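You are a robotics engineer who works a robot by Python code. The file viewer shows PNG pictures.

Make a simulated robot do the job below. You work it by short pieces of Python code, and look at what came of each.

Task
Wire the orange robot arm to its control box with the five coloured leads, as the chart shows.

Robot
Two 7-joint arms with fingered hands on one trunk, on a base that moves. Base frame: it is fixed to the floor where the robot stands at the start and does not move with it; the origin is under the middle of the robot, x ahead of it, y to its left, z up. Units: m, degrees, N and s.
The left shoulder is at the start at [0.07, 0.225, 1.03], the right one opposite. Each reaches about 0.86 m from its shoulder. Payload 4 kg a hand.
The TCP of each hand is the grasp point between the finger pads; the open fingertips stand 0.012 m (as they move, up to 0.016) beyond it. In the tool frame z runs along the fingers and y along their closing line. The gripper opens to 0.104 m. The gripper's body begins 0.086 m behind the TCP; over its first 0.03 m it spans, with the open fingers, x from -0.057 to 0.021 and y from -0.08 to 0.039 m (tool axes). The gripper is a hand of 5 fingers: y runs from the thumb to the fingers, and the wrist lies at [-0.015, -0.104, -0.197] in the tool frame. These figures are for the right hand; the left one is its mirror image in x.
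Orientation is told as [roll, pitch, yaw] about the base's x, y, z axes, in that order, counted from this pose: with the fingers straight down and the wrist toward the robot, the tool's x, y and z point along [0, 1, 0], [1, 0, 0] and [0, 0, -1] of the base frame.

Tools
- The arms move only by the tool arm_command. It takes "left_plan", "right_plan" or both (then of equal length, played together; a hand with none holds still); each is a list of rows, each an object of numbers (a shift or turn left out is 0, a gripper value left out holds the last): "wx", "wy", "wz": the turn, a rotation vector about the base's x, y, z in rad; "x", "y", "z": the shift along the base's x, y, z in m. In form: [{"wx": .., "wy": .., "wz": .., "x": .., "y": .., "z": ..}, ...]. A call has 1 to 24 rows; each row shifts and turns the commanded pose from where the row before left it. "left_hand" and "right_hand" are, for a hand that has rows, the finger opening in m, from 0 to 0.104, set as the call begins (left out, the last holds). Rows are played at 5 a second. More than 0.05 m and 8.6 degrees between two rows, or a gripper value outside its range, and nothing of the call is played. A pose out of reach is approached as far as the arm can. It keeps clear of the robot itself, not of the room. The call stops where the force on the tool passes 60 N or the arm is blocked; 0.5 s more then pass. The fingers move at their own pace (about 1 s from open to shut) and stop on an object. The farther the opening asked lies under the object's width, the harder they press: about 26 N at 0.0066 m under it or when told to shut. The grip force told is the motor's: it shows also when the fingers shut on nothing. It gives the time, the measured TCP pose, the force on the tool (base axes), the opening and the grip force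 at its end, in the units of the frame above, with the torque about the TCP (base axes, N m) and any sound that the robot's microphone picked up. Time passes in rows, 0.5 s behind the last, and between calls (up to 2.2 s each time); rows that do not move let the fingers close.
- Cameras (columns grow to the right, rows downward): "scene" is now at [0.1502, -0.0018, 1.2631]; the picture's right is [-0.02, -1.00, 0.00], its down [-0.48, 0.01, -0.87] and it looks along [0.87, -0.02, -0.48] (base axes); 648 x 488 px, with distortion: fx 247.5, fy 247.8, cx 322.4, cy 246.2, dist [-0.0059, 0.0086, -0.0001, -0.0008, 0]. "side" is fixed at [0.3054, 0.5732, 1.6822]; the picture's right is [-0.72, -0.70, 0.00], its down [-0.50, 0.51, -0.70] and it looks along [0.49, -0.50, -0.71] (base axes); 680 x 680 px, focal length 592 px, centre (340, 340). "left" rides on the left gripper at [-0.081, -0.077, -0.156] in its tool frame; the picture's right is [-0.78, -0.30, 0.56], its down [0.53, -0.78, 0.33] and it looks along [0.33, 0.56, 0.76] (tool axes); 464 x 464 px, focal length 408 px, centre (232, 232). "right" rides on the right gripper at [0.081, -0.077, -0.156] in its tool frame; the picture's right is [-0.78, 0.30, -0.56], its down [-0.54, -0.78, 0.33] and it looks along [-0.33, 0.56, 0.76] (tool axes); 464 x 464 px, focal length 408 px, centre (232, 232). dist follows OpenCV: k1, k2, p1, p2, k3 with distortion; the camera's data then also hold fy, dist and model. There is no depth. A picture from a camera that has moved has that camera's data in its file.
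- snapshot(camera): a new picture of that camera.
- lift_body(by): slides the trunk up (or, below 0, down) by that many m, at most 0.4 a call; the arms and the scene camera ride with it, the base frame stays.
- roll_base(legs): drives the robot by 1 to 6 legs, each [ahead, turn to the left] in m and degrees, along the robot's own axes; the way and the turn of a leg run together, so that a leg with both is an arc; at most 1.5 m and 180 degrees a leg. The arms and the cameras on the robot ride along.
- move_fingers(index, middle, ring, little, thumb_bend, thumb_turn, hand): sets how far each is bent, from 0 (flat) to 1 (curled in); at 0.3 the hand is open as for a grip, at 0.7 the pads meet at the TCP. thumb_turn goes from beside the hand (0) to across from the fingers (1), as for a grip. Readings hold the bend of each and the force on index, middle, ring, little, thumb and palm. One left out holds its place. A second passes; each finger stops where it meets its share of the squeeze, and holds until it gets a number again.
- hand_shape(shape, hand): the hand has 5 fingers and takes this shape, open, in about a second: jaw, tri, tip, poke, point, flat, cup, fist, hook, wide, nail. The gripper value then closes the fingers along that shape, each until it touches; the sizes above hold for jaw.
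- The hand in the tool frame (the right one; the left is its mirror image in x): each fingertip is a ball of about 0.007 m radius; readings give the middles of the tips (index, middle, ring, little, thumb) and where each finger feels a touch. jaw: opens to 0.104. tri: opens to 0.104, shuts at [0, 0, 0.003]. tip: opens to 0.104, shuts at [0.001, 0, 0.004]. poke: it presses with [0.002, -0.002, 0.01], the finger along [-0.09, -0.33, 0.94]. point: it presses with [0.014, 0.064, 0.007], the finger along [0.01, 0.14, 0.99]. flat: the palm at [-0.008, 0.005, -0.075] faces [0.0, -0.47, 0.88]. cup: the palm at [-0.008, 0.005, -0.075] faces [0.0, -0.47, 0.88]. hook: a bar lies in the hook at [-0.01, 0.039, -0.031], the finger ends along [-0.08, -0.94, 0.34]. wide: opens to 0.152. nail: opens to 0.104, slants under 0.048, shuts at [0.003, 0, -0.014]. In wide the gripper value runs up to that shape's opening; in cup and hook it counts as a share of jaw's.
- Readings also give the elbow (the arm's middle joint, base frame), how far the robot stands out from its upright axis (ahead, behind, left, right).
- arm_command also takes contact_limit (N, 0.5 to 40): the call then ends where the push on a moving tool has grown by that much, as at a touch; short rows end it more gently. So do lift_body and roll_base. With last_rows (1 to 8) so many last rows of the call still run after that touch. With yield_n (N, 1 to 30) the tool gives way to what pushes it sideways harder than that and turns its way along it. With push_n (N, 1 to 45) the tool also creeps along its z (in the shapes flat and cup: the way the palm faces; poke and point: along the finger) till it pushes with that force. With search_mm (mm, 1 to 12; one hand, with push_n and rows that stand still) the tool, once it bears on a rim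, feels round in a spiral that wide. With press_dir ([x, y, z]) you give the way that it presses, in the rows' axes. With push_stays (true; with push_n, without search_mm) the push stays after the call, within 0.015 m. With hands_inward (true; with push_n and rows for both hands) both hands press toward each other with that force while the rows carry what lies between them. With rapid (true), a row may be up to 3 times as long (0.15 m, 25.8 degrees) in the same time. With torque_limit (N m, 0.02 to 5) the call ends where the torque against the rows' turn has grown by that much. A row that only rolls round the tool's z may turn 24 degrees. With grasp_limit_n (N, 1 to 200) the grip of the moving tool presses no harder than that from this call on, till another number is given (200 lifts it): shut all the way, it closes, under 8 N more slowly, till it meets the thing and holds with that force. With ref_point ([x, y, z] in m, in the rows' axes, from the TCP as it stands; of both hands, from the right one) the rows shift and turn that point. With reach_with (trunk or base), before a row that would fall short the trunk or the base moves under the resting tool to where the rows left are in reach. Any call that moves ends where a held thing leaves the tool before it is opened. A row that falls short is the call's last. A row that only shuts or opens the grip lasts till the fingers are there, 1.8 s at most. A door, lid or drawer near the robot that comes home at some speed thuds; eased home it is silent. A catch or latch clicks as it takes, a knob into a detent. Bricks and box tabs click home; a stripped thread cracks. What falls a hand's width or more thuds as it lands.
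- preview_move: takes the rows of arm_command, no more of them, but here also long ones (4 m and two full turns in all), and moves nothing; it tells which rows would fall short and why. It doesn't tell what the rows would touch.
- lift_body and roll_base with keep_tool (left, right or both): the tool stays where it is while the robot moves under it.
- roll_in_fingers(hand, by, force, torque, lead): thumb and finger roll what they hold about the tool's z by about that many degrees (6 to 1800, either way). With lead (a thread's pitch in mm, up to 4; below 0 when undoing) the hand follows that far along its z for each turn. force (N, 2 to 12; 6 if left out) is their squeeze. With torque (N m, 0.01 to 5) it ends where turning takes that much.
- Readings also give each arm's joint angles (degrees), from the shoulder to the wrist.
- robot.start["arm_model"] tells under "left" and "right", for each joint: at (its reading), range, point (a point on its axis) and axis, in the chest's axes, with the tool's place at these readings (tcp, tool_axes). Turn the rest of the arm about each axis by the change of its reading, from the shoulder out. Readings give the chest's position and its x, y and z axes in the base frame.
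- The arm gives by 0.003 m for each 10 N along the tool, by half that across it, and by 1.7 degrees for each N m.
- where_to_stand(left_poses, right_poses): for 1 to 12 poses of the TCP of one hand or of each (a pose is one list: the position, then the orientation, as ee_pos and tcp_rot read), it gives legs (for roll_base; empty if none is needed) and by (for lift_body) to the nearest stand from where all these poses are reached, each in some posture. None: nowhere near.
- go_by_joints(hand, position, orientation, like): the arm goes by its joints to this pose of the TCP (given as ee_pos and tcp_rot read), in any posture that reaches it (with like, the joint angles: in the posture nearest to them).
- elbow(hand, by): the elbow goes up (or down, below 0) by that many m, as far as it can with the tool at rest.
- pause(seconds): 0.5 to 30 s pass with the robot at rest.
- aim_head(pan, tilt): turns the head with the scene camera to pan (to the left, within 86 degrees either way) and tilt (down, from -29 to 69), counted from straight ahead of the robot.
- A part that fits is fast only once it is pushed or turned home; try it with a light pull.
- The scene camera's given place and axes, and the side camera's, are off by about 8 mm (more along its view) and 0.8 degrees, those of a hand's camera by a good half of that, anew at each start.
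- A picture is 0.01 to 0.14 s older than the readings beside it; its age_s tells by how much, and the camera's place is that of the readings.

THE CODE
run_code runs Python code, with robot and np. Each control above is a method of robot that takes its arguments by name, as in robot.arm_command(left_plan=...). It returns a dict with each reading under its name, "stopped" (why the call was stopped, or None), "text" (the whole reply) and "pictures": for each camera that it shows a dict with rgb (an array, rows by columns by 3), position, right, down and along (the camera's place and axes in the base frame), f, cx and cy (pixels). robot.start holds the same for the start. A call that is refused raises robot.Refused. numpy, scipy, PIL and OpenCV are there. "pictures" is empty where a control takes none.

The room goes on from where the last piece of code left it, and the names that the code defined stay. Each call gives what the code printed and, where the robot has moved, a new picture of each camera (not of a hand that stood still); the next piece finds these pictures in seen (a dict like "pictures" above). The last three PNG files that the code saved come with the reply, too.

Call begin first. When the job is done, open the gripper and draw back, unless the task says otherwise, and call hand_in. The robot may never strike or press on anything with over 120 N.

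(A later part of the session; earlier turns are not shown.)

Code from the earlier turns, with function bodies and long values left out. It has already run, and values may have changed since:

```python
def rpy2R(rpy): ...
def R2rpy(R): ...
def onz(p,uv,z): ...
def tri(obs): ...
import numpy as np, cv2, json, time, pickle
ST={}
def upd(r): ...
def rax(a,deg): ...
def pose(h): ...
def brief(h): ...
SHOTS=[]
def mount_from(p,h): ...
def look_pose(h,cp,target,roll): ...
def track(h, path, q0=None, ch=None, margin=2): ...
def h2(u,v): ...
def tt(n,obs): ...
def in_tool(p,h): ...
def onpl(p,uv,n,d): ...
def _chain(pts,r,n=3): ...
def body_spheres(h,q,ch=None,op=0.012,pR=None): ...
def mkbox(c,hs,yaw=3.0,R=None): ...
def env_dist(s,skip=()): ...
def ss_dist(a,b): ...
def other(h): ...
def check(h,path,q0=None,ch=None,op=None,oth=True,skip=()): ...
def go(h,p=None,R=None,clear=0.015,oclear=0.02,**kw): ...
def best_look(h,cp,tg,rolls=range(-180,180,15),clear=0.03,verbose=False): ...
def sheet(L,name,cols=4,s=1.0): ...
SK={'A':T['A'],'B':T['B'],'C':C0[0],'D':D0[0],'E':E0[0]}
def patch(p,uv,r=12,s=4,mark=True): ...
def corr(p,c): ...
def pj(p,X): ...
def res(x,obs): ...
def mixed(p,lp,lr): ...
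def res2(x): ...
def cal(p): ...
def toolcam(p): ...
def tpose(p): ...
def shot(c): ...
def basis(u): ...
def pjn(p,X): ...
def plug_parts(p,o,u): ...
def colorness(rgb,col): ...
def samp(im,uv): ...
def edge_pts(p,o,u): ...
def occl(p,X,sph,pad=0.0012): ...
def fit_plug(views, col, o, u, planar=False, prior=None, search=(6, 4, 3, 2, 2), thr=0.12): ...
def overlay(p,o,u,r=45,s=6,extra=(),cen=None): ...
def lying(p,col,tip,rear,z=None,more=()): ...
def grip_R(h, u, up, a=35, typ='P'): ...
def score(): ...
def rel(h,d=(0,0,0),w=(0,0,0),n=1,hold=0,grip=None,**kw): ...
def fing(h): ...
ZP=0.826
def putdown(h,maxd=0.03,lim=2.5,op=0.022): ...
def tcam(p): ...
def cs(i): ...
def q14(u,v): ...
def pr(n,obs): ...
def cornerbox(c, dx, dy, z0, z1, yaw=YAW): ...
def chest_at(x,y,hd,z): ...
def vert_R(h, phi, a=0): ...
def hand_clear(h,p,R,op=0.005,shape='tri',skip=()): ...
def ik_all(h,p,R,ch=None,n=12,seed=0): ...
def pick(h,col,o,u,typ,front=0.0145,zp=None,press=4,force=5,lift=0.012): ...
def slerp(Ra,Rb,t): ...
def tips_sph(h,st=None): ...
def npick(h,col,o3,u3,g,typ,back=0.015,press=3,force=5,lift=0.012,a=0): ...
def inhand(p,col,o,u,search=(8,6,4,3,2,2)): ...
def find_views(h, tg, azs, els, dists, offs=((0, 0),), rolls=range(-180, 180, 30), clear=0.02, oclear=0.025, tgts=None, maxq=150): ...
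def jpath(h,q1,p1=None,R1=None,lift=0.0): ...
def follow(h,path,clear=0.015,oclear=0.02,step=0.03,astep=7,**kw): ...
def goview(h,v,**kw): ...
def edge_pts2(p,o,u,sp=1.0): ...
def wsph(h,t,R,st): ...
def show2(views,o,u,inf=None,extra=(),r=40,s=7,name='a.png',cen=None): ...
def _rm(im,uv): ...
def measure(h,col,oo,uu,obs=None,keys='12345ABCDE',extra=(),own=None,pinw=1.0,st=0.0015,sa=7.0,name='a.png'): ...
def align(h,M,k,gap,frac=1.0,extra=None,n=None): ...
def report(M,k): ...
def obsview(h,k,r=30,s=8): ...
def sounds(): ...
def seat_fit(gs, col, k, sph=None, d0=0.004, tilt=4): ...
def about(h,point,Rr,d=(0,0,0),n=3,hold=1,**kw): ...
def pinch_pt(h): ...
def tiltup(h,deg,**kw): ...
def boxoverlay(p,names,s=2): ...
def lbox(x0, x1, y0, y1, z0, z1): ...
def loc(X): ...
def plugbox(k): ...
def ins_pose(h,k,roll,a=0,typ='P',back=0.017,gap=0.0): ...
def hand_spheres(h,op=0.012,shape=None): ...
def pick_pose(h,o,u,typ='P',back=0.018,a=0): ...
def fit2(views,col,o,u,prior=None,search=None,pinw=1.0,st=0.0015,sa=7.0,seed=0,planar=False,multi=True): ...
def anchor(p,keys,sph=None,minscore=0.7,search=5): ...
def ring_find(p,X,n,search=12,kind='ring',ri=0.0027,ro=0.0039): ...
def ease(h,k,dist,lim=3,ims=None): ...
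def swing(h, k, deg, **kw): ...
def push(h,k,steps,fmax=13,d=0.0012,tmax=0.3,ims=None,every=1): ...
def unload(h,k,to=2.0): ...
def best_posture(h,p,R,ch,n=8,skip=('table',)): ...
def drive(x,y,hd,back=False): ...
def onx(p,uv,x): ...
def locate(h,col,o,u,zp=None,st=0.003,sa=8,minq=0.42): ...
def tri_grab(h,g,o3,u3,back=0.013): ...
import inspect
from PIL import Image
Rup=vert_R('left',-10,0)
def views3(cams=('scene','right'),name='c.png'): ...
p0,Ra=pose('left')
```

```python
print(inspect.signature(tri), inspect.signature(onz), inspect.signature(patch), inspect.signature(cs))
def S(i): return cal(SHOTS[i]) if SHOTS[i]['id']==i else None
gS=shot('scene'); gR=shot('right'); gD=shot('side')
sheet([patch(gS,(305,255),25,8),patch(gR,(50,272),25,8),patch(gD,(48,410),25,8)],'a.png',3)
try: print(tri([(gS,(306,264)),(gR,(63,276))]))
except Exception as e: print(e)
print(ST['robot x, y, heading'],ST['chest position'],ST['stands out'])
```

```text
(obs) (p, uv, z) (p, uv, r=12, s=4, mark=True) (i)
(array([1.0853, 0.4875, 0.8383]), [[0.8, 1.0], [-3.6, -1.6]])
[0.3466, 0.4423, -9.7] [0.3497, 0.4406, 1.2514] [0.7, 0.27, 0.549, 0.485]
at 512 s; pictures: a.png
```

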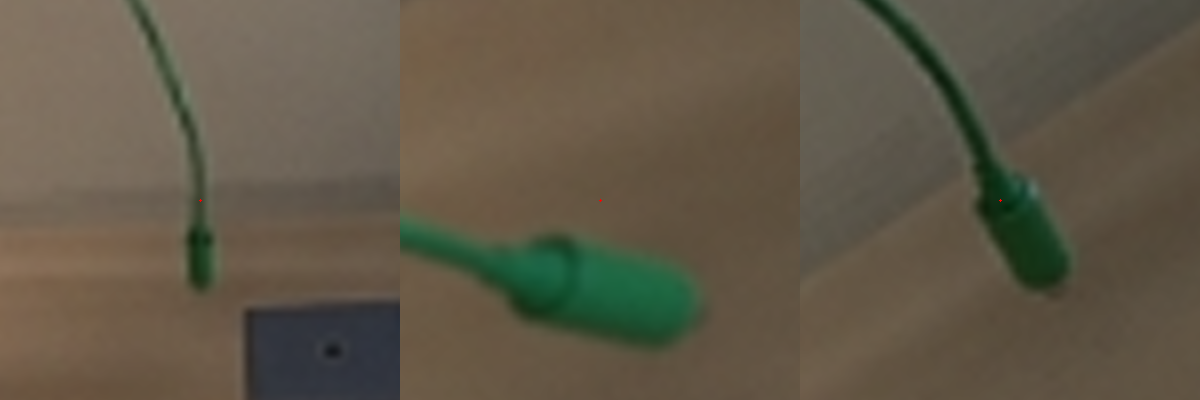

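```python
print(tri([(gS,(305.3,266.5)),(gR,(63,286)),(gD,(55.5,421.5))]))
Ra=pose('left')[1]
for path in [[([1.05,0.50,1.32],-10),([0.95,0.54,1.33],-20),([0.86,0.585,1.33],-30),([0.76,0.56,1.33],-45),([0.68,0.48,1.33],-60),([0.66,0.35,1.33],-70),([0.66,0.15,1.30],-80)]]:
    for n in range(1,len(path)+1):
        print(path[n-1],check('left',[(np.array(P),vert_R('left',f,0)@rax([0,0,1],0)) if False else (np.array(P),rax([0,0,1],f+10)@Rup) for P,f in path[:n]]))
print(Rup)
```

```text
(array([1.0676, 0.4803, 0.8587]), [[3.1, -1.9], [-6.8, -1.5], [1.1, 7.0]])
([1.05, 0.5, 1.32], -10) {'ik': np.float64(0.0), 'env': 0.0627, 'what': 'wshelf:83', 'other': 0.206, 'q': array([ 117.,   56., -110.,  104.,    7.,   -8.,    8.])}
([0.95, 0.54, 1.33], -20) {'ik': np.float64(0.0), 'env': 0.0616, 'what': 'wshelf:64', 'other': 0.206, 'q': array([ 140.,   71., -129.,  119.,    9.,    5.,    7.])}
([0.86, 0.585, 1.33], -30) {'ik': np.float64(0.0002), 'env': 0.0616, 'what': 'wshelf:64', 'other': 0.206, 'q': array([ 165.,   93., -144.,  127.,  -30.,   27.,   44.])}
([0.76, 0.56, 1.33], -45) {'ik': np.float64(0.0002), 'env': 0.0616, 'what': 'wshelf:64', 'other': 0.206, 'q': array([ 168.,  103., -138.,  135.,  -28.,   42.,   48.])}
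([0.68, 0.48, 1.33], -60) {'ik': np.float64(0.0068), 'env': 0.0616, 'what': 'wshelf:64', 'other': 0.206, 'q': array([ 168.,   87., -144.,  142.,    3.,   34.,   21.])}
([0.66, 0.35, 1.33], -70) {'ik': np.float64(0.0068), 'env': 0.0616, 'what': 'wshelf:64', 'other': 0.206, 'q': array([ 136.,   53., -117.,  139.,   53.,   24.,  -29.])}
([0.66, 0.15, 1.3], -80) {'ik': np.float64(0.0068), 'env': 0.0616, 'what': 'wshelf:64', 'other': 0.074, 'q': array([ 116.,   14., -105.,  110.,   61.,   24.,  -41.])}
[[-0.     -0.1736  0.9848]
 [-0.     -0.9848 -0.1736]
 [ 1.     -0.     -0.    ]]
at 512 s; pictures: none, as the robot has not moved
```

```python
def brel(x,y,z):
    bx,by,hd=ST['robot x, y, heading']; v=rax([0,0,1],hd)@[x,y,0]; return np.array([bx+v[0],by+v[1],z])
def bR(rpy): return rax([0,0,1],ST['robot x, y, heading'][2])@rpy2R(rpy)
p0,R0_=pose('right')
path=[(p0+[-0.01,0,0.10],R0_),(np.array([0.82,0.15,1.22]),slerp(R0_,bR([0,-20,0]),0.4)),(brel(0.40,-0.45,1.20),bR([0,-20,0]))]
for n in (1,2,3): print(check('right',path[:n]))
```

```text
{'ik': np.float64(0.0), 'env': 0.0719, 'what': 'D:52', 'other': 0.202, 'q': array([ 81.,  36., -61.,  93.,  73., -77.,  91.])}
{'ik': np.float64(0.0), 'env': 0.0719, 'what': 'D:52', 'other': 0.202, 'q': array([ 86.,  61., -56., 119.,  76., -86.,  79.])}
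{'ik': np.float64(0.0001), 'env': 0.0719, 'what': 'D:52', 'other': 0.202, 'q': array([ 80., 118., -62., 131.,  88., -46.,  21.])}
at 512 s; pictures: none, as the robot has not moved
```

```python
follow('right',path,clear=0.03)
follow('left',[(np.array([1.03,0.53,1.305]),Rup),(np.array([0.98,0.565,1.31]),rax([0,0,1],-5)@Rup)],step=0.012,clear=0.03)
views3(('scene',),'a.png')
r=upd(robot.roll_base(legs=[[-0.2,0]])); print(ST['robot x, y, heading'],ST['stopped']); brief('left')
```

```text
right pos [0.665, -0.069, 1.2007] rot [-0.2, -20.0, -9.2] F [0.5, -0.1, 0.3] open 0.0147 gf 0.0 q [80.4, 117.8, -62.0, 130.4, 88.8, -46.9, 20.1] stop None
left pos [0.9802, 0.5644, 1.3091] rot [90.3, 0.0, -105.3] F [0.0, 0.2, -0.4] open 0.0052 gf 11.2 q [130.8, 72.5, -123.4, 115.6, 6.9, 3.0, 5.8] stop None
shots [148]
[0.1477, 0.475, -9.5] None
left pos [0.7811, 0.5989, 1.3089] rot [90.3, 0.0, -105.2] F [0.3, 0.0, -0.5] open 0.0052 gf 11.5 q [131.3, 72.6, -123.8, 115.7, 6.9, 2.9, 5.9] stop None
at 522 s; pictures: scene, right, left, side, a.png
```

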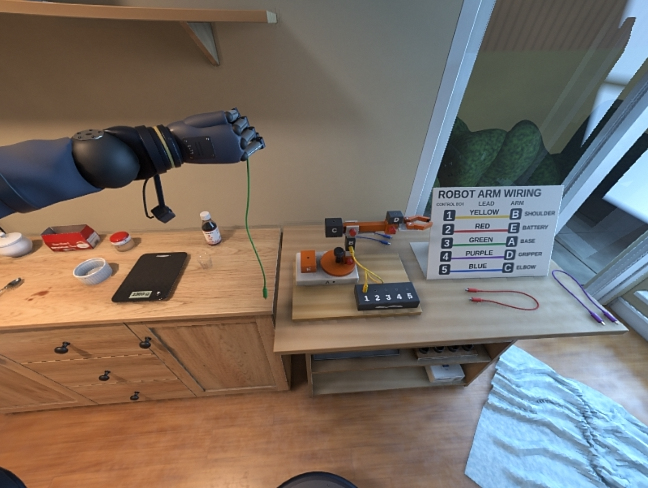

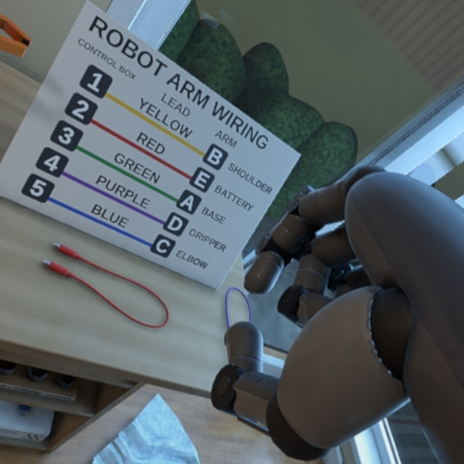

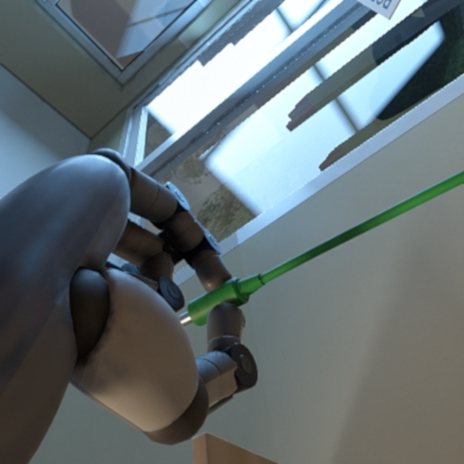

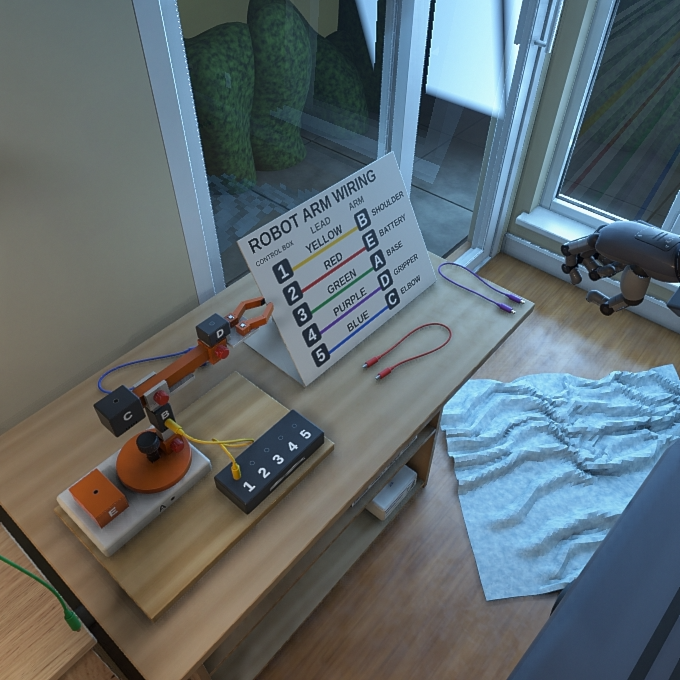

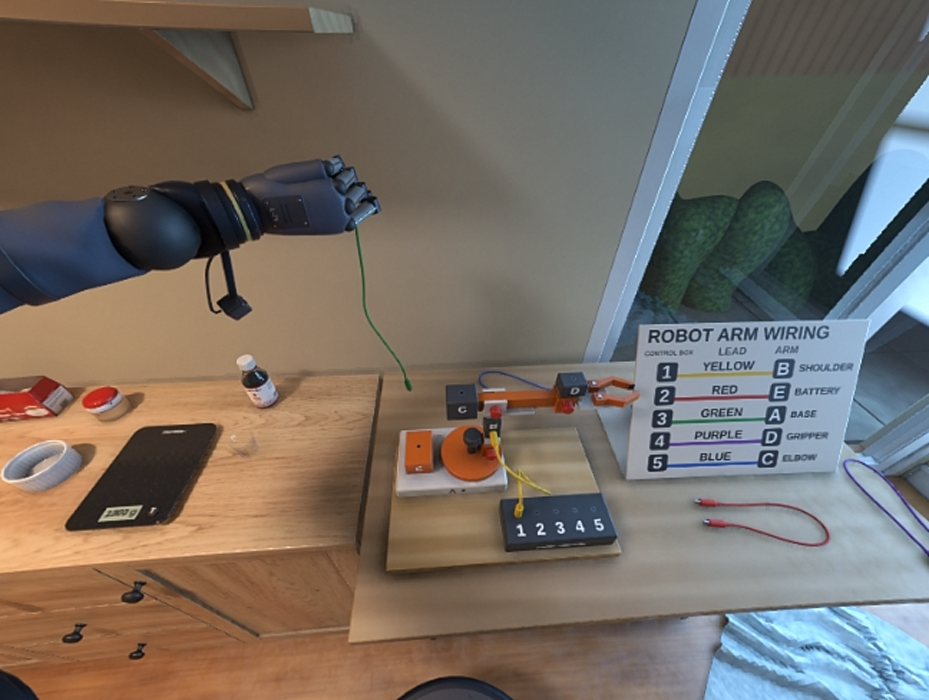

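```python
def RU(f): return rax([0,0,1],f+10)@Rup
ZB=0.846
pL,RL=pick_pose('left',[0.748,0.44,ZB],[np.cos(np.radians(8)),np.sin(np.radians(8)),0],'N',0.0115)
print(pL,R2rpy(RL),hand_clear('left',pL,RL,0.022,'nail',skip=('board','table','ycable')))
path=[(np.array([0.69,0.52,1.305]),RU(-30)),(np.array([0.65,0.35,1.30]),RU(-45)),(np.array([0.655,0.08,1.29]),RU(-60)),(np.array([0.655,0.08,1.25]),RU(-60)),
      (np.array([0.655,0.16,1.17]),slerp(RU(-55),RL,0.1)),(np.array([0.655,0.27,1.07]),slerp(RU(-45),RL,0.3)),(np.array([0.68,0.38,0.96]),slerp(RU(-30),RL,0.7)),(pL+[-0.02,0,0.05],RL),(pL+[0,0,0.012],RL)]
for n in range(1,len(path)+1): print(n,check('left',path[:n],skip=('ycable',)))
```

```text
[0.7397 0.4383 0.834 ] [  0.   0. -82.] (0.0082, 'base:49')
1 {'ik': np.float64(0.0001), 'env': 0.2158, 'what': 'wshelf:17', 'other': 0.326, 'q': array([ 127.,   72., -117.,  127.,    9.,    6.,    5.])}
2 {'ik': np.float64(0.0001), 'env': 0.2158, 'what': 'wshelf:17', 'other': 0.326, 'q': array([105.,  47., -95., 120.,  12.,  -0.,   0.])}
3 {'ik': np.float64(0.0001), 'env': 0.2158, 'what': 'wshelf:17', 'other': 0.142, 'q': array([ 99.,  -1., -93.,  70.,  10.,  17.,  -0.])}
4 {'ik': np.float64(0.0001), 'env': 0.2066, 'what': 'D:75', 'other': 0.14, 'q': array([ 94.,  -1., -93.,  71.,   9.,  16.,  -4.])}
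5 {'ik': np.float64(0.0001), 'env': 0.2043, 'what': 'p1:75', 'other': 0.14, 'q': array([ 86.,  13., -93.,  92.,  10.,  -2.,  -5.])}
6 {'ik': np.float64(0.0001), 'env': 0.1695, 'what': 'p1:17', 'other': 0.14, 'q': array([ 77.,  28., -93., 111.,  13., -23.,   0.])}
7 {'ik': np.float64(0.0002), 'env': 0.088, 'what': 'p1:10', 'other': 0.14, 'q': array([  85.,   34., -106.,  107.,   48.,  -29.,    7.])}
8 {'ik': np.float64(0.0002), 'env': 0.05, 'what': 'board:12', 'other': 0.14, 'q': array([  89.,   28., -119.,   81.,  120.,  -28.,  -40.])}
9 {'ik': np.float64(0.0002), 'env': 0.012, 'what': 'board:12', 'other': 0.14, 'q': array([  81.,   26., -115.,   71.,  123.,  -30.,  -48.])}
at 522 s; pictures: none, as the robot has not moved
```

```python
follow('left',path[:3],step=0.018,astep=4)
upd(robot.pause(seconds=2))
gs=views3(('scene','side'),'a.png')
```

```text
left pos [0.6545, 0.0789, 1.2912] rot [89.9, -0.1, -150.0] F [-0.9, 0.1, -1.0] open 0.0055 gf 11.1 q [99.0, -1.0, -92.6, 69.6, 7.2, 16.9, 2.3] stop None
shots [149, 150]
at 535 s; pictures: scene, left, side, a.png
```

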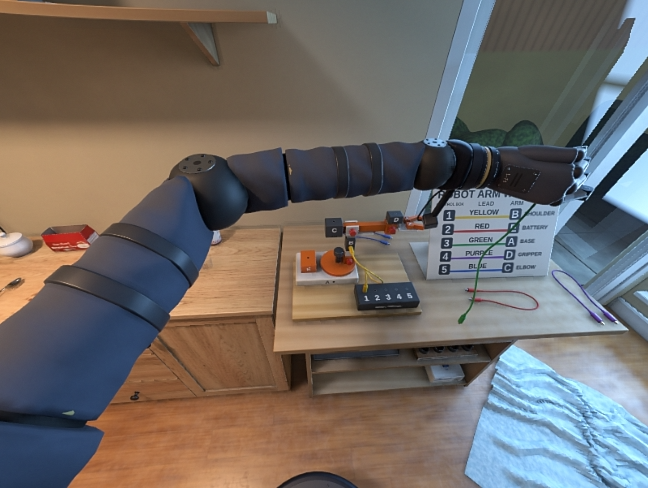

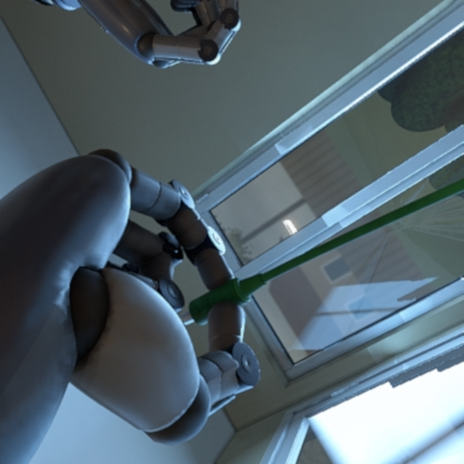

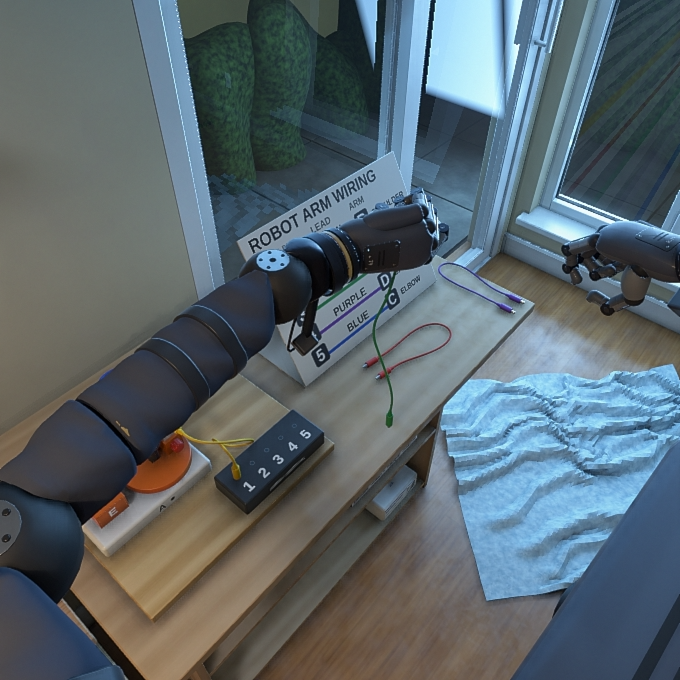

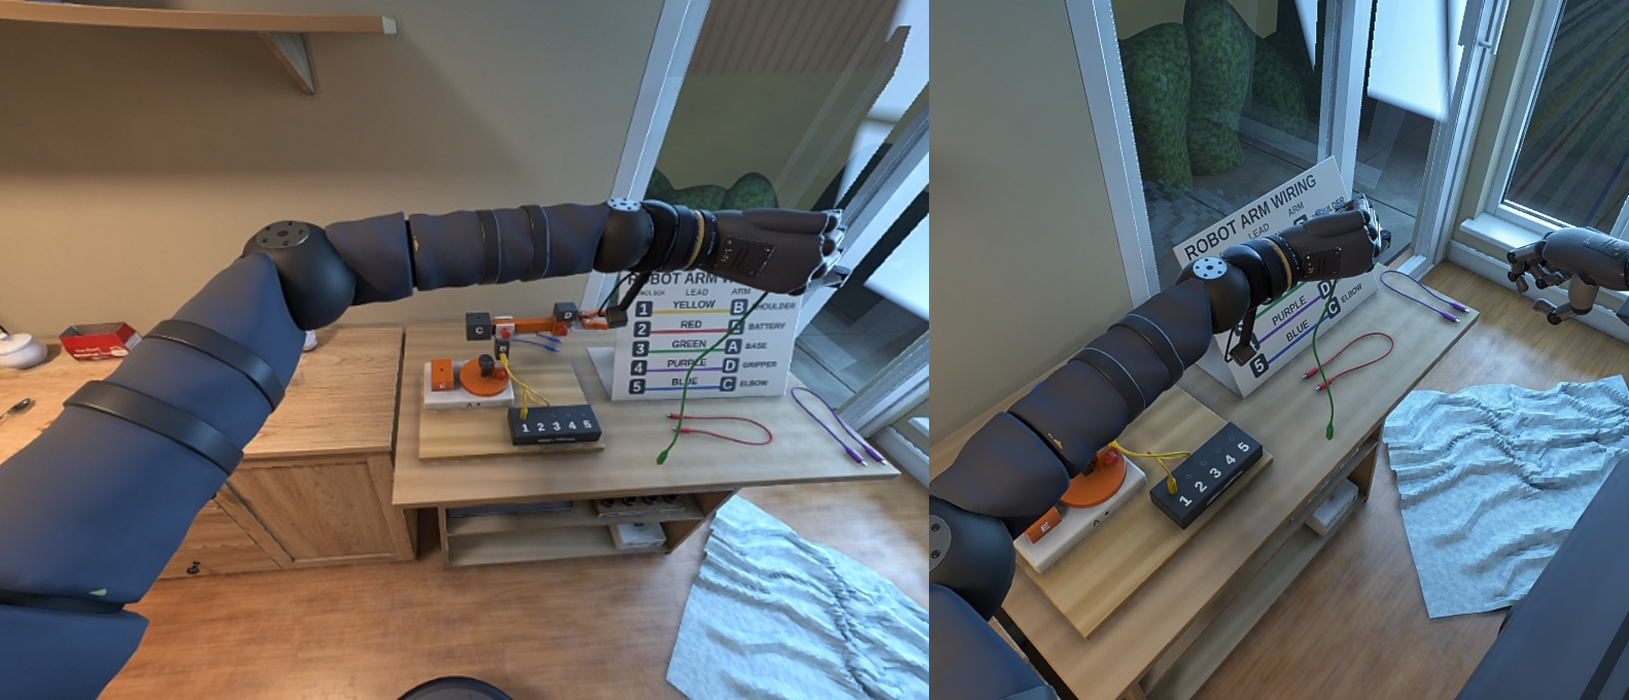

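```python
print(tri([(gs[0],(460,323)),(gs[1],(389,428))]))
follow('left',[(np.array([0.695,0.075,1.28]),RU(-60))],step=0.006,astep=4)
upd(robot.pause(seconds=1.5))
follow('left',[(np.array([0.695,0.075,1.25]),RU(-60)),(np.array([0.69,0.13,1.21]),RU(-58))],step=0.008,astep=4)
gs=views3(('scene','side'),'a.png')
follow('left',[(np.array([0.68,0.19,1.15]),slerp(RU(-55),RL,0.1))],step=0.01,astep=4)
gs=views3(('scene','side'),'b.png')
```

```text
(array([0.6957, 0.0446, 0.7839]), [[1.1, -0.1], [-1.1, 1.1]])
left pos [0.6958, 0.0746, 1.2799] rot [89.9, -0.1, -149.9] F [0.3, -0.2, -0.2] open 0.0055 gf 11.1 q [96.9, -4.2, -93.0, 58.1, 6.2, 25.2, 1.7] stop None
left pos [0.6878, 0.13, 1.2104] rot [90.1, 0.1, -148.2] F [-0.1, -0.3, 0.4] open 0.0053 gf 10.9 q [87.5, 7.4, -90.8, 74.8, 3.3, 18.1, -5.7] stop None
shots [151, 152]
left pos [0.6794, 0.1919, 1.1492] rot [81.9, -4.5, -139.5] F [-0.1, 0.0, -0.4] open 0.0053 gf 10.7 q [83.1, 18.0, -92.5, 91.9, 5.1, 3.3, -3.4] stop None
shots [153, 154]
at 544 s; pictures: scene, left, side, a.png, b.png
```

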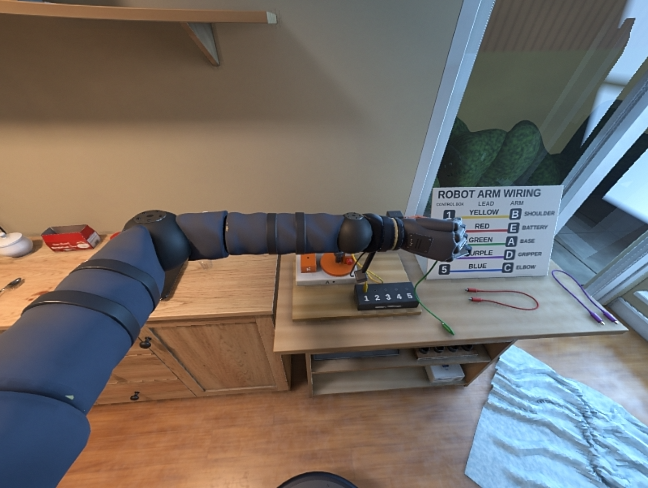

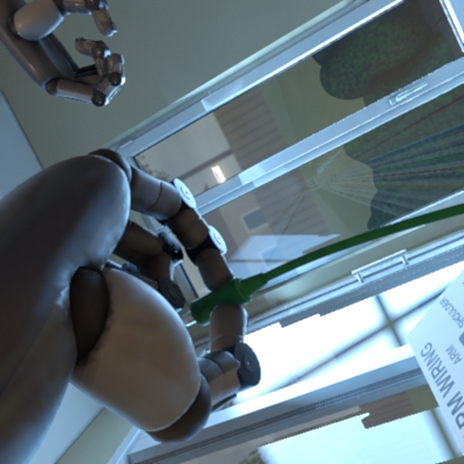

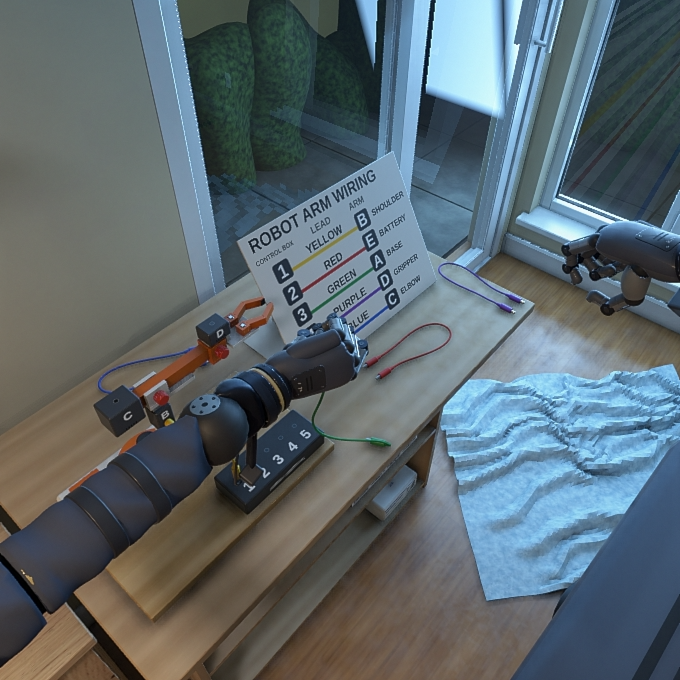

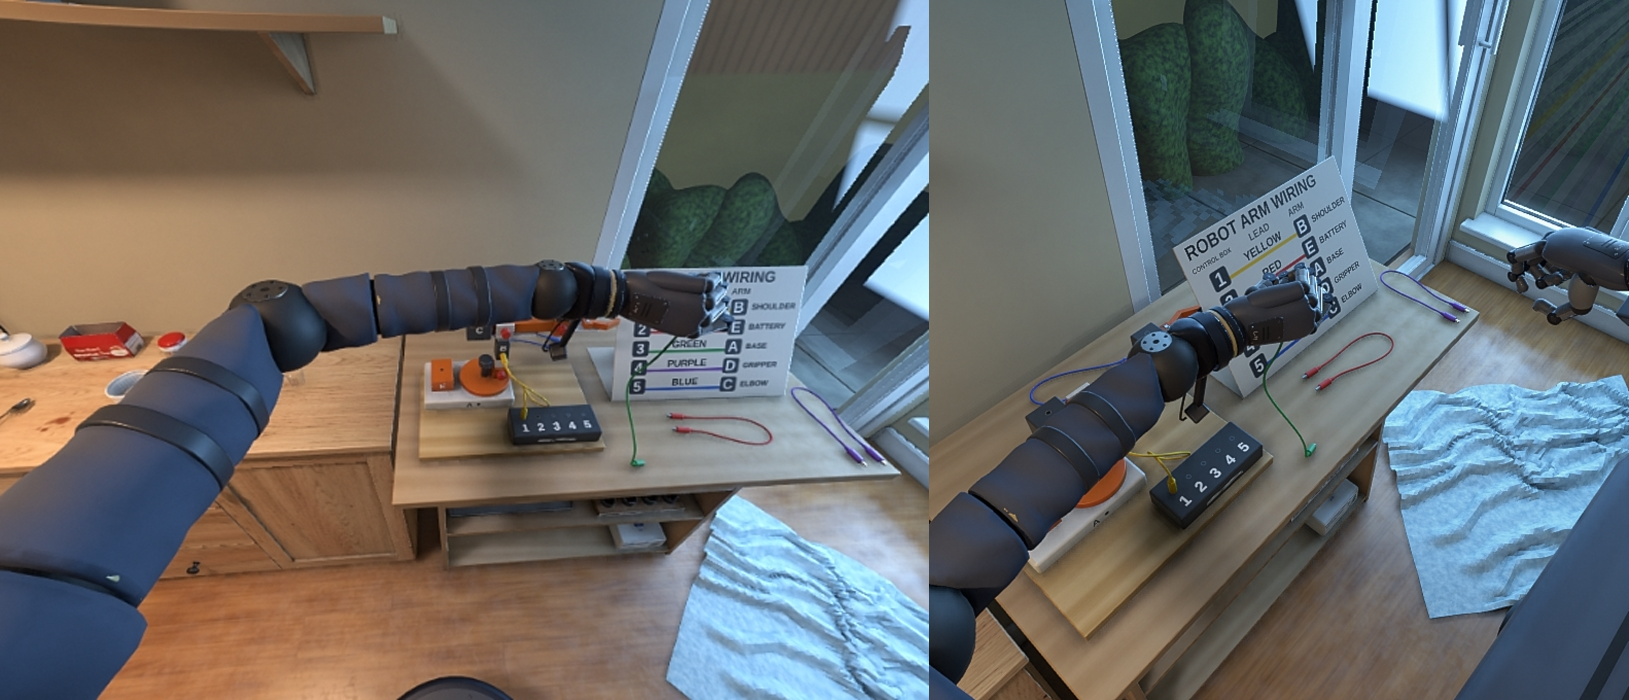

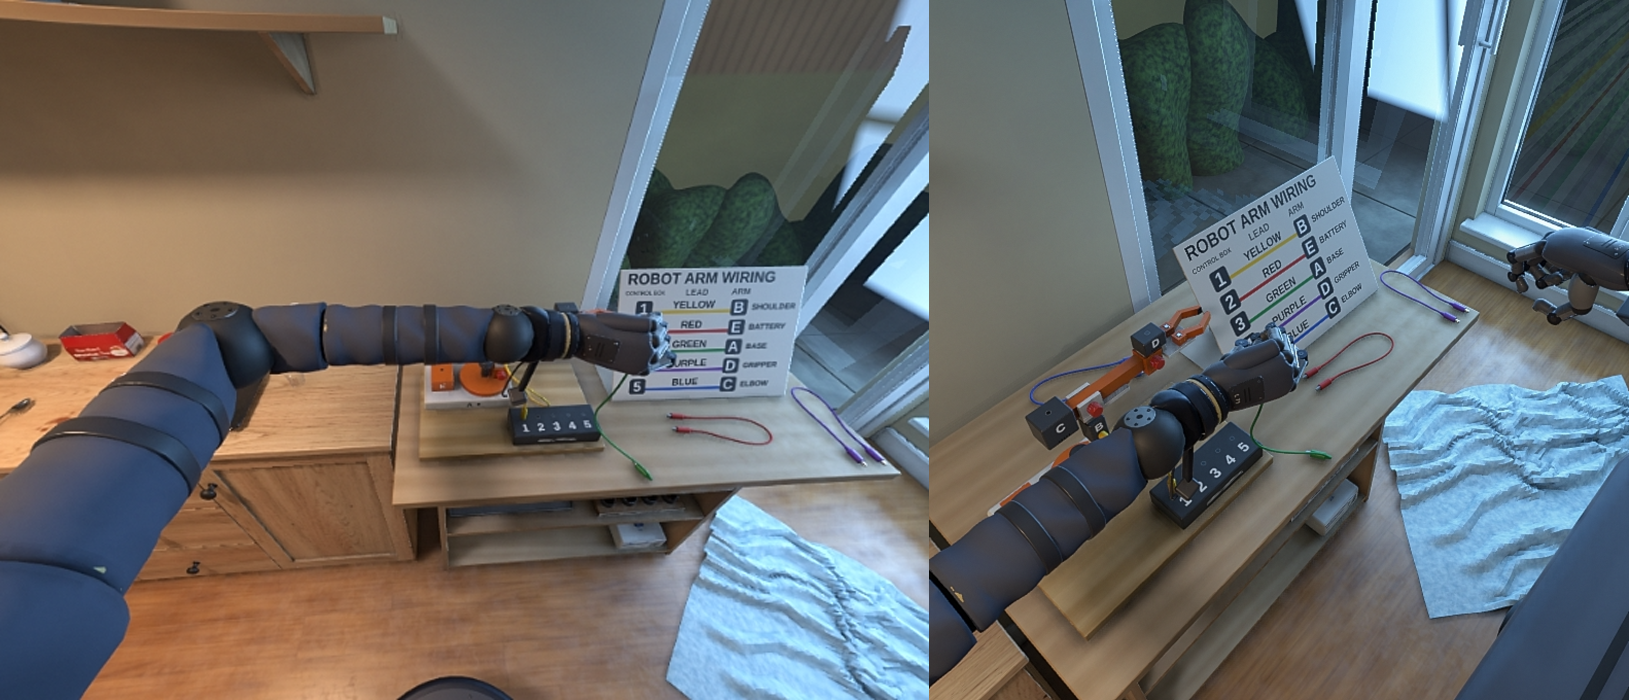

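```python
print(onz(gs[0],(453.5,333.5),ZP),onz(gs[1],(390,444),ZP), onz(gs[1],(371,440),ZP))
for k in '15': print(pjn(gs[0],SK[k]),pjn(gs[1],SK[k]))
sheet([patch(gs[0],(420,310),70,5),patch(gs[1],(340,440),70,5)],'a.png',2)
```

```text
[0.6379 0.1052 0.826 ] [0.6542 0.0906 0.826 ] [0.6833 0.1073 0.826 ]
[[368.484  290.2687]] [[243.5791 483.965 ]]
[[410.8549 288.33  ]] [[300.5549 432.3753]]
at 544 s; pictures: a.png
```

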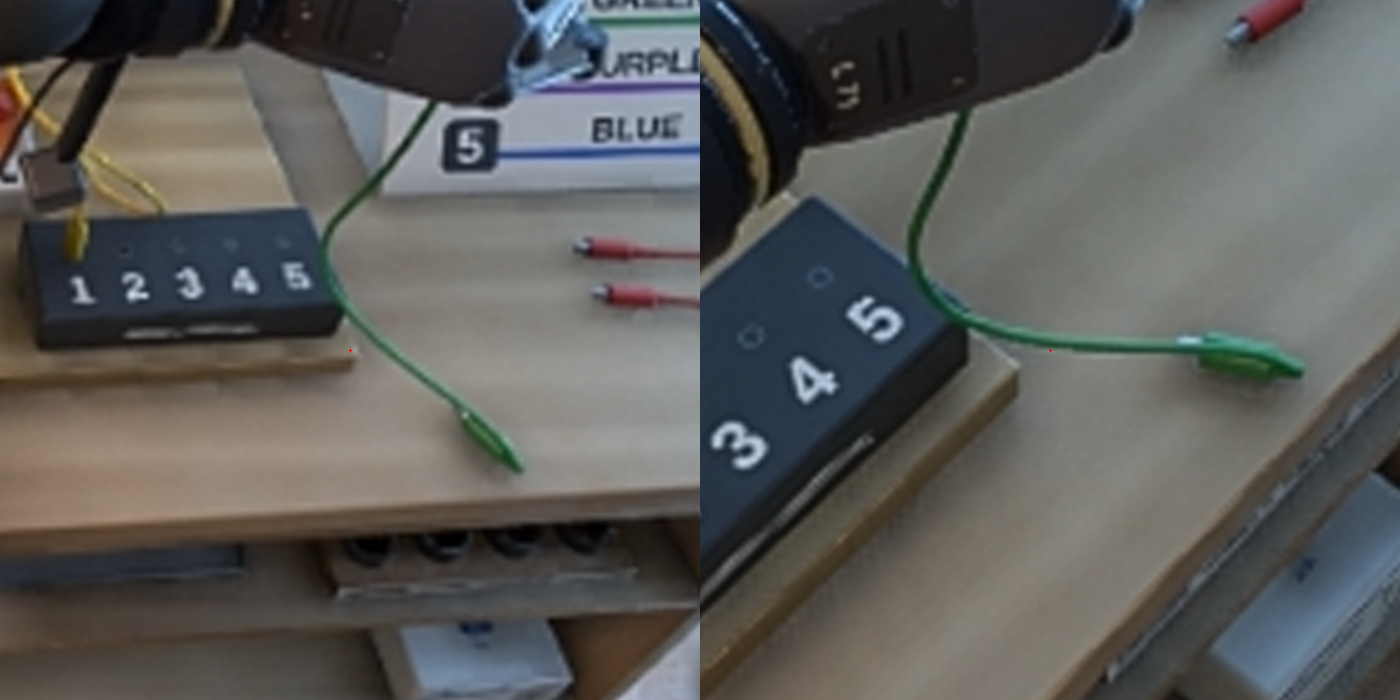

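```python
follow('left',[(np.array([0.685,0.13,1.22]),RU(-58)),(np.array([0.69,0.08,1.275]),RU(-60)),(np.array([0.70,0.0,1.28]),RU(-65))],step=0.007,astep=4)
upd(robot.pause(seconds=3))
gs=views3(('scene','side'),'a.png')
follow('left',[(np.array([0.70,0.03,1.25]),RU(-65)),(np.array([0.70,0.12,1.235]),RU(-60)),(np.array([0.69,0.20,1.205]),RU(-55))],step=0.008,astep=4)
gs=views3(('scene','side'),'b.png')
sheet([patch(gs[0],(430,310),70,5),patch(gs[1],(340,440),70,5)],'c.png',2)
```

```text
Traceback (most recent call last):
  File "code103", line 2, in <module>
    follow('left',[(np.array([0.685,0.13,1.22]),RU(-58)),(np.array([0.69,0.08,1.275]),RU(-60)),(np.array([0.70,0.0,1.28]),RU(-65))],step=0.007,astep=4)
    ~~~~~~^^^^^^^^^^^^^^^^^^^^^^^^^^^^^^^^^^^^^^^^^^^^^^^^^^^^^^^^^^^^^^^^^^^^^^^^^^^^^^^^^^^^^^^^^^^^^^^^^^^^^^^^^^^^^^^^^^^^^^^^^^^^^^^^^^^^^^^^^^^^^
  File "code47", line 11, in follow
    if c['ik']>0.004 or c['env']<clear or c['other']<oclear: raise RuntimeError('path check failed %s %s'%(h,c))
                                                             ^^^^^^^^^^^^^^^^^^^^^^^^^^^^^^^^^^^^^^^^^^^^^^^^^^^
RuntimeError: path check failed left {'ik': np.float64(0.0246), 'env': 0.136, 'what': 'ycable:75', 'other': 0.131, 'q': array([ 95., -21., -90.,  31.,   1.,  39.,   4.])}
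at 544 s; pictures: none, as the robot has not moved
```

```python
r=upd(robot.roll_base(legs=[[0,-15],[0.07,0]],keep_tool='left')); print(ST['robot x, y, heading'],ST['stopped']); brief('left')
follow('left',[(np.array([0.685,0.13,1.22]),RU(-58)),(np.array([0.69,0.08,1.275]),RU(-60)),(np.array([0.70,0.01,1.28]),RU(-65))],step=0.007,astep=4)
upd(robot.pause(seconds=3))
gs=views3(('scene','side'),'a.png')
follow('left',[(np.array([0.70,0.03,1.25]),RU(-65)),(np.array([0.70,0.12,1.235]),RU(-60)),(np.array([0.69,0.20,1.205]),RU(-55))],step=0.008,astep=4)
gs=views3(('scene','side'),'b.png')
sheet([patch(g,pjn(g,[0.69,0.12,0.85])[0],70,5) for g in gs],'c.png',2)
```

```text
[0.2148, 0.4411, -24.6] None
left pos [0.6783, 0.1915, 1.1512] rot [81.9, -4.5, -139.8] F [0.0, 0.0, 0.1] open 0.0052 gf 11.0 q [74.9, 44.2, -85.4, 122.0, 4.4, -15.3, -7.8] stop None
left pos [0.6999, 0.0097, 1.2786] rot [89.7, -0.1, -154.8] F [-0.3, 0.0, -0.9] open 0.0045 gf 10.7 q [97.9, 14.2, -94.3, 79.3, 11.5, 12.4, -3.5] stop None
shots [155, 156]
left pos [0.6914, 0.1988, 1.2054] rot [90.2, 0.3, -145.1] F [-0.2, -0.2, -0.1] open 0.0051 gf 10.4 q [81.1, 47.5, -85.9, 119.8, 4.5, -4.8, -11.3] stop None
shots [157, 158]
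at 569 s; pictures: scene, right, left, side, a.png, b.png, c.png
```

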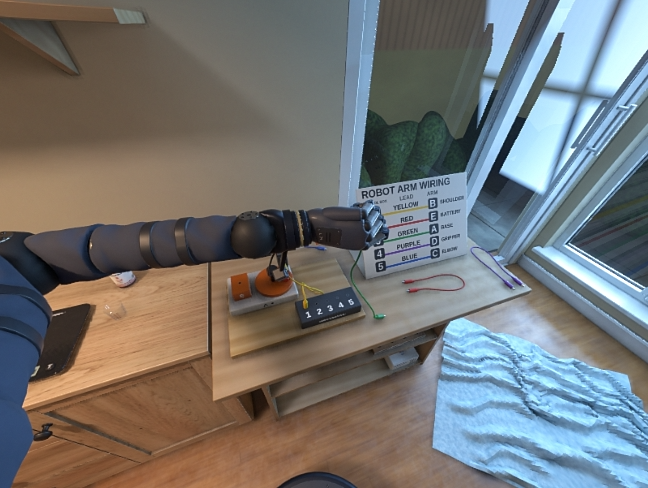

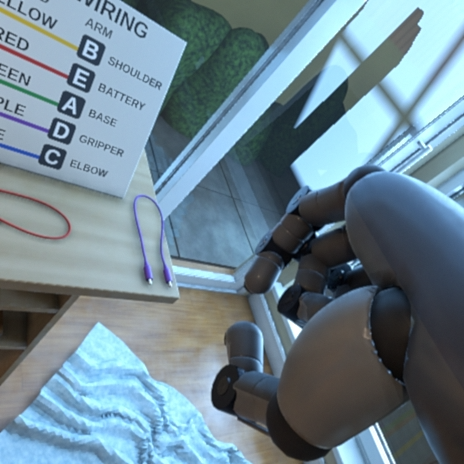

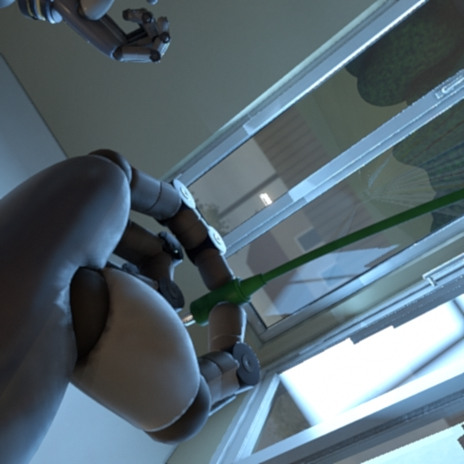

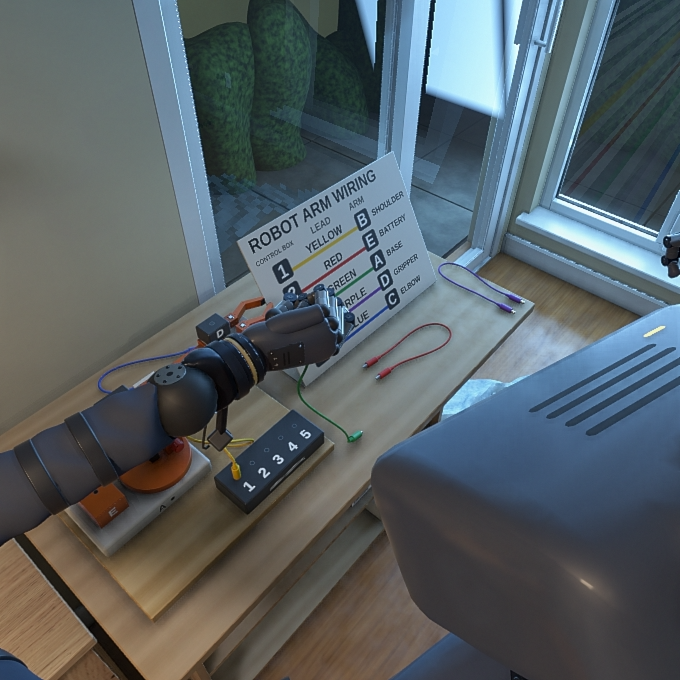

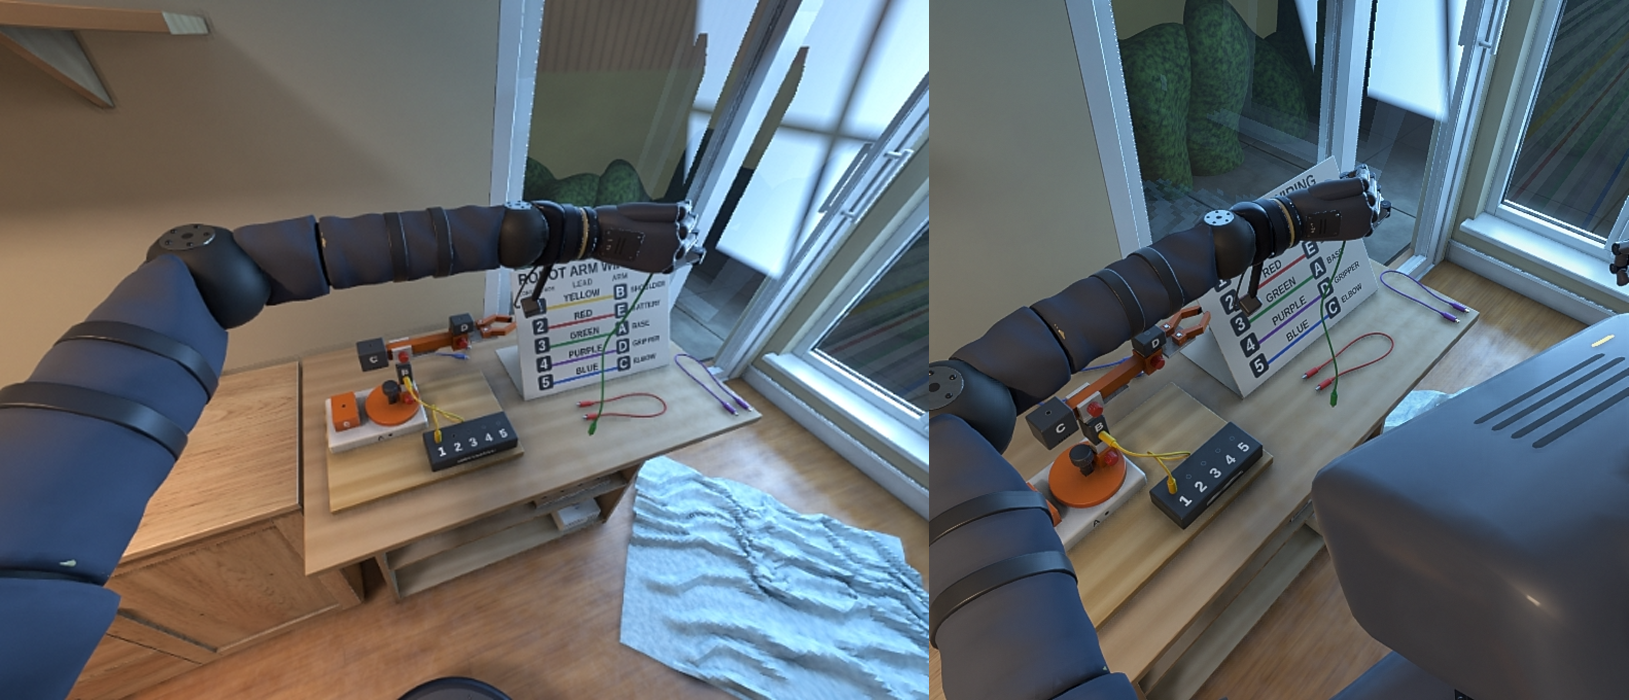

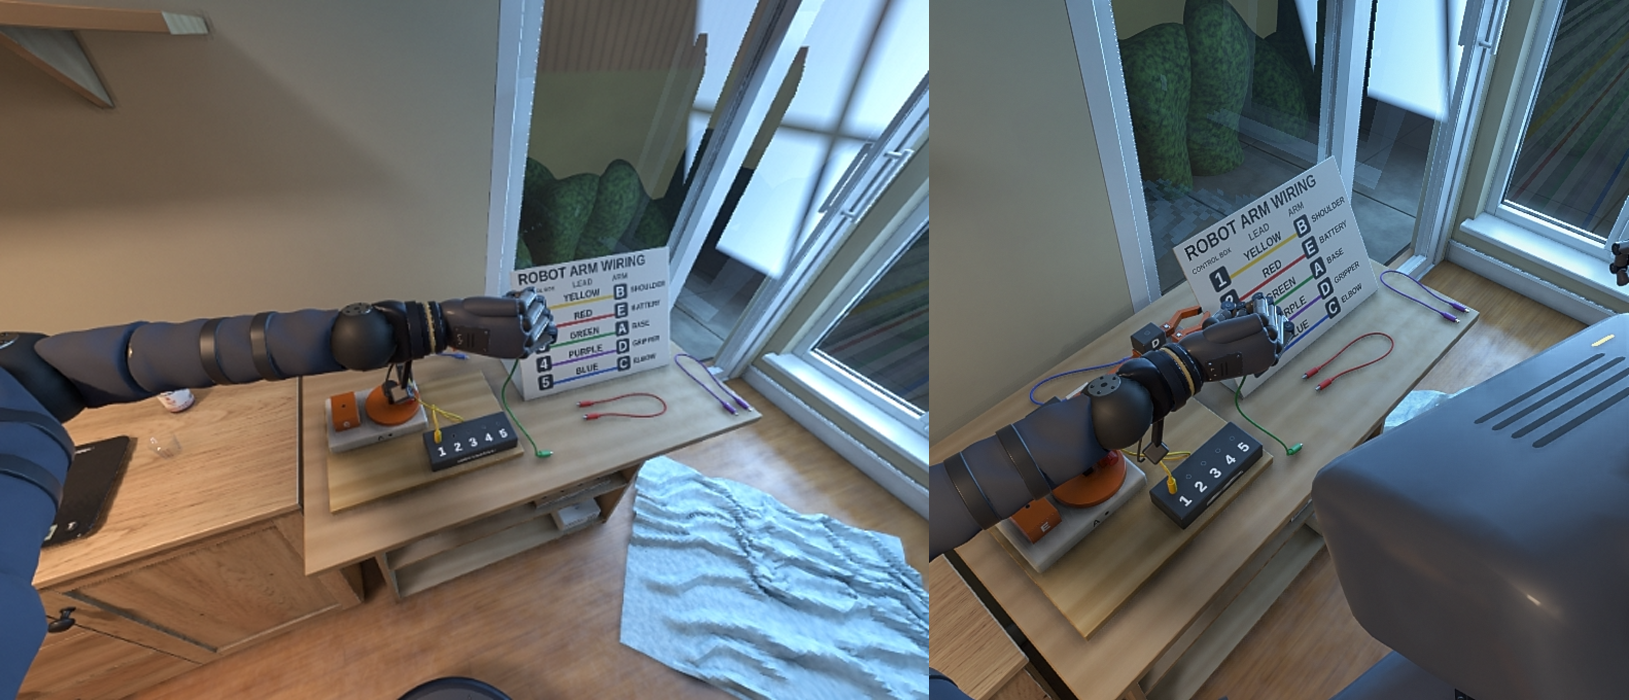

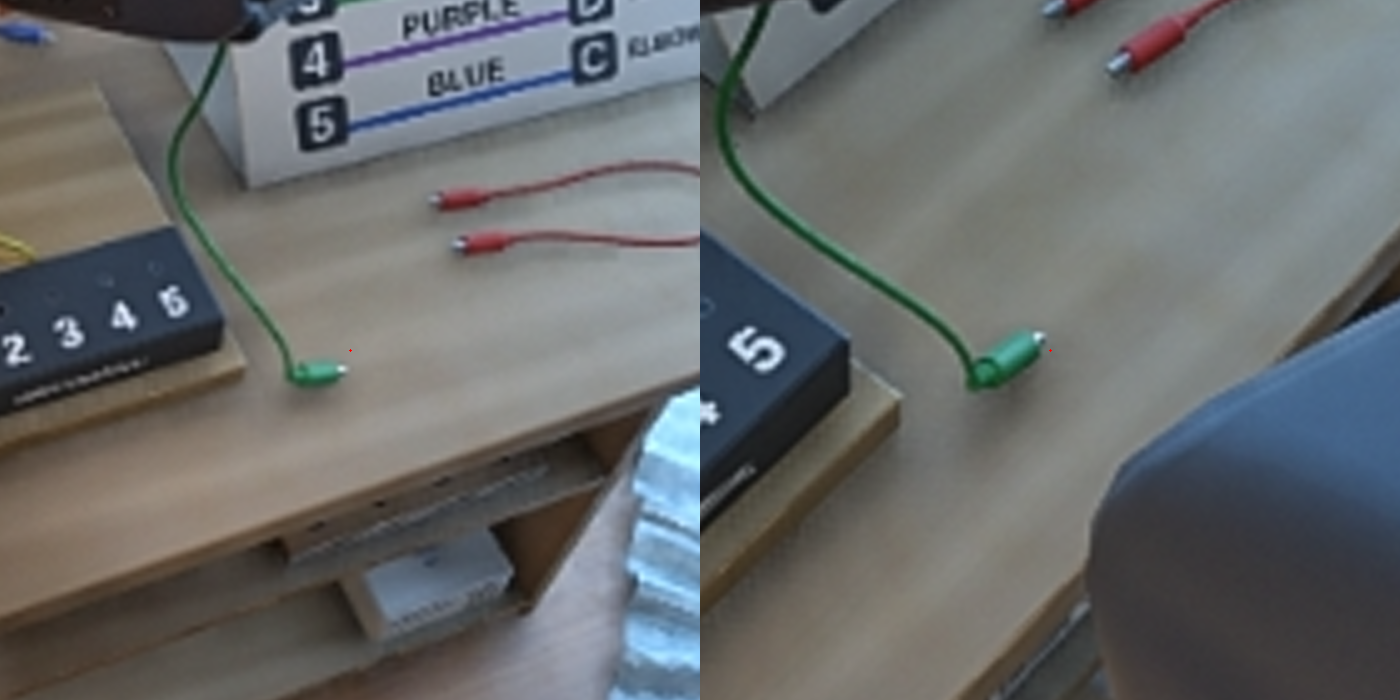

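```python
path=[(np.array([0.68,0.25,1.14]),slerp(RU(-50),RL,0.15)),(np.array([0.675,0.31,1.07]),slerp(RU(-45),RL,0.35)),(np.array([0.69,0.38,0.97]),slerp(RU(-30),RL,0.7)),(pL+[-0.02,0,0.055],RL),(pL+[0,0,0.015],RL)]
print(check('left',path,skip=('ycable','board')))
follow('left',path[:3],step=0.012,astep=4)
gs=views3(('scene','side'),'a.png')
```

```text
{'ik': np.float64(0.0002), 'env': 0.017, 'what': 'turn:49', 'other': 0.326, 'q': array([ 66.,  61., -96., 103.,  83., -30., -19.])}
left pos [0.6898, 0.3811, 0.9706] rot [26.6, -6.6, -92.2] F [0.2, -0.8, 0.7] open 0.0052 gf 11.3 q [62.7, 63.0, -84.4, 132.2, 34.5, -43.5, 10.6] stop None
shots [159, 160]
at 576 s; pictures: scene, left, side, a.png
```

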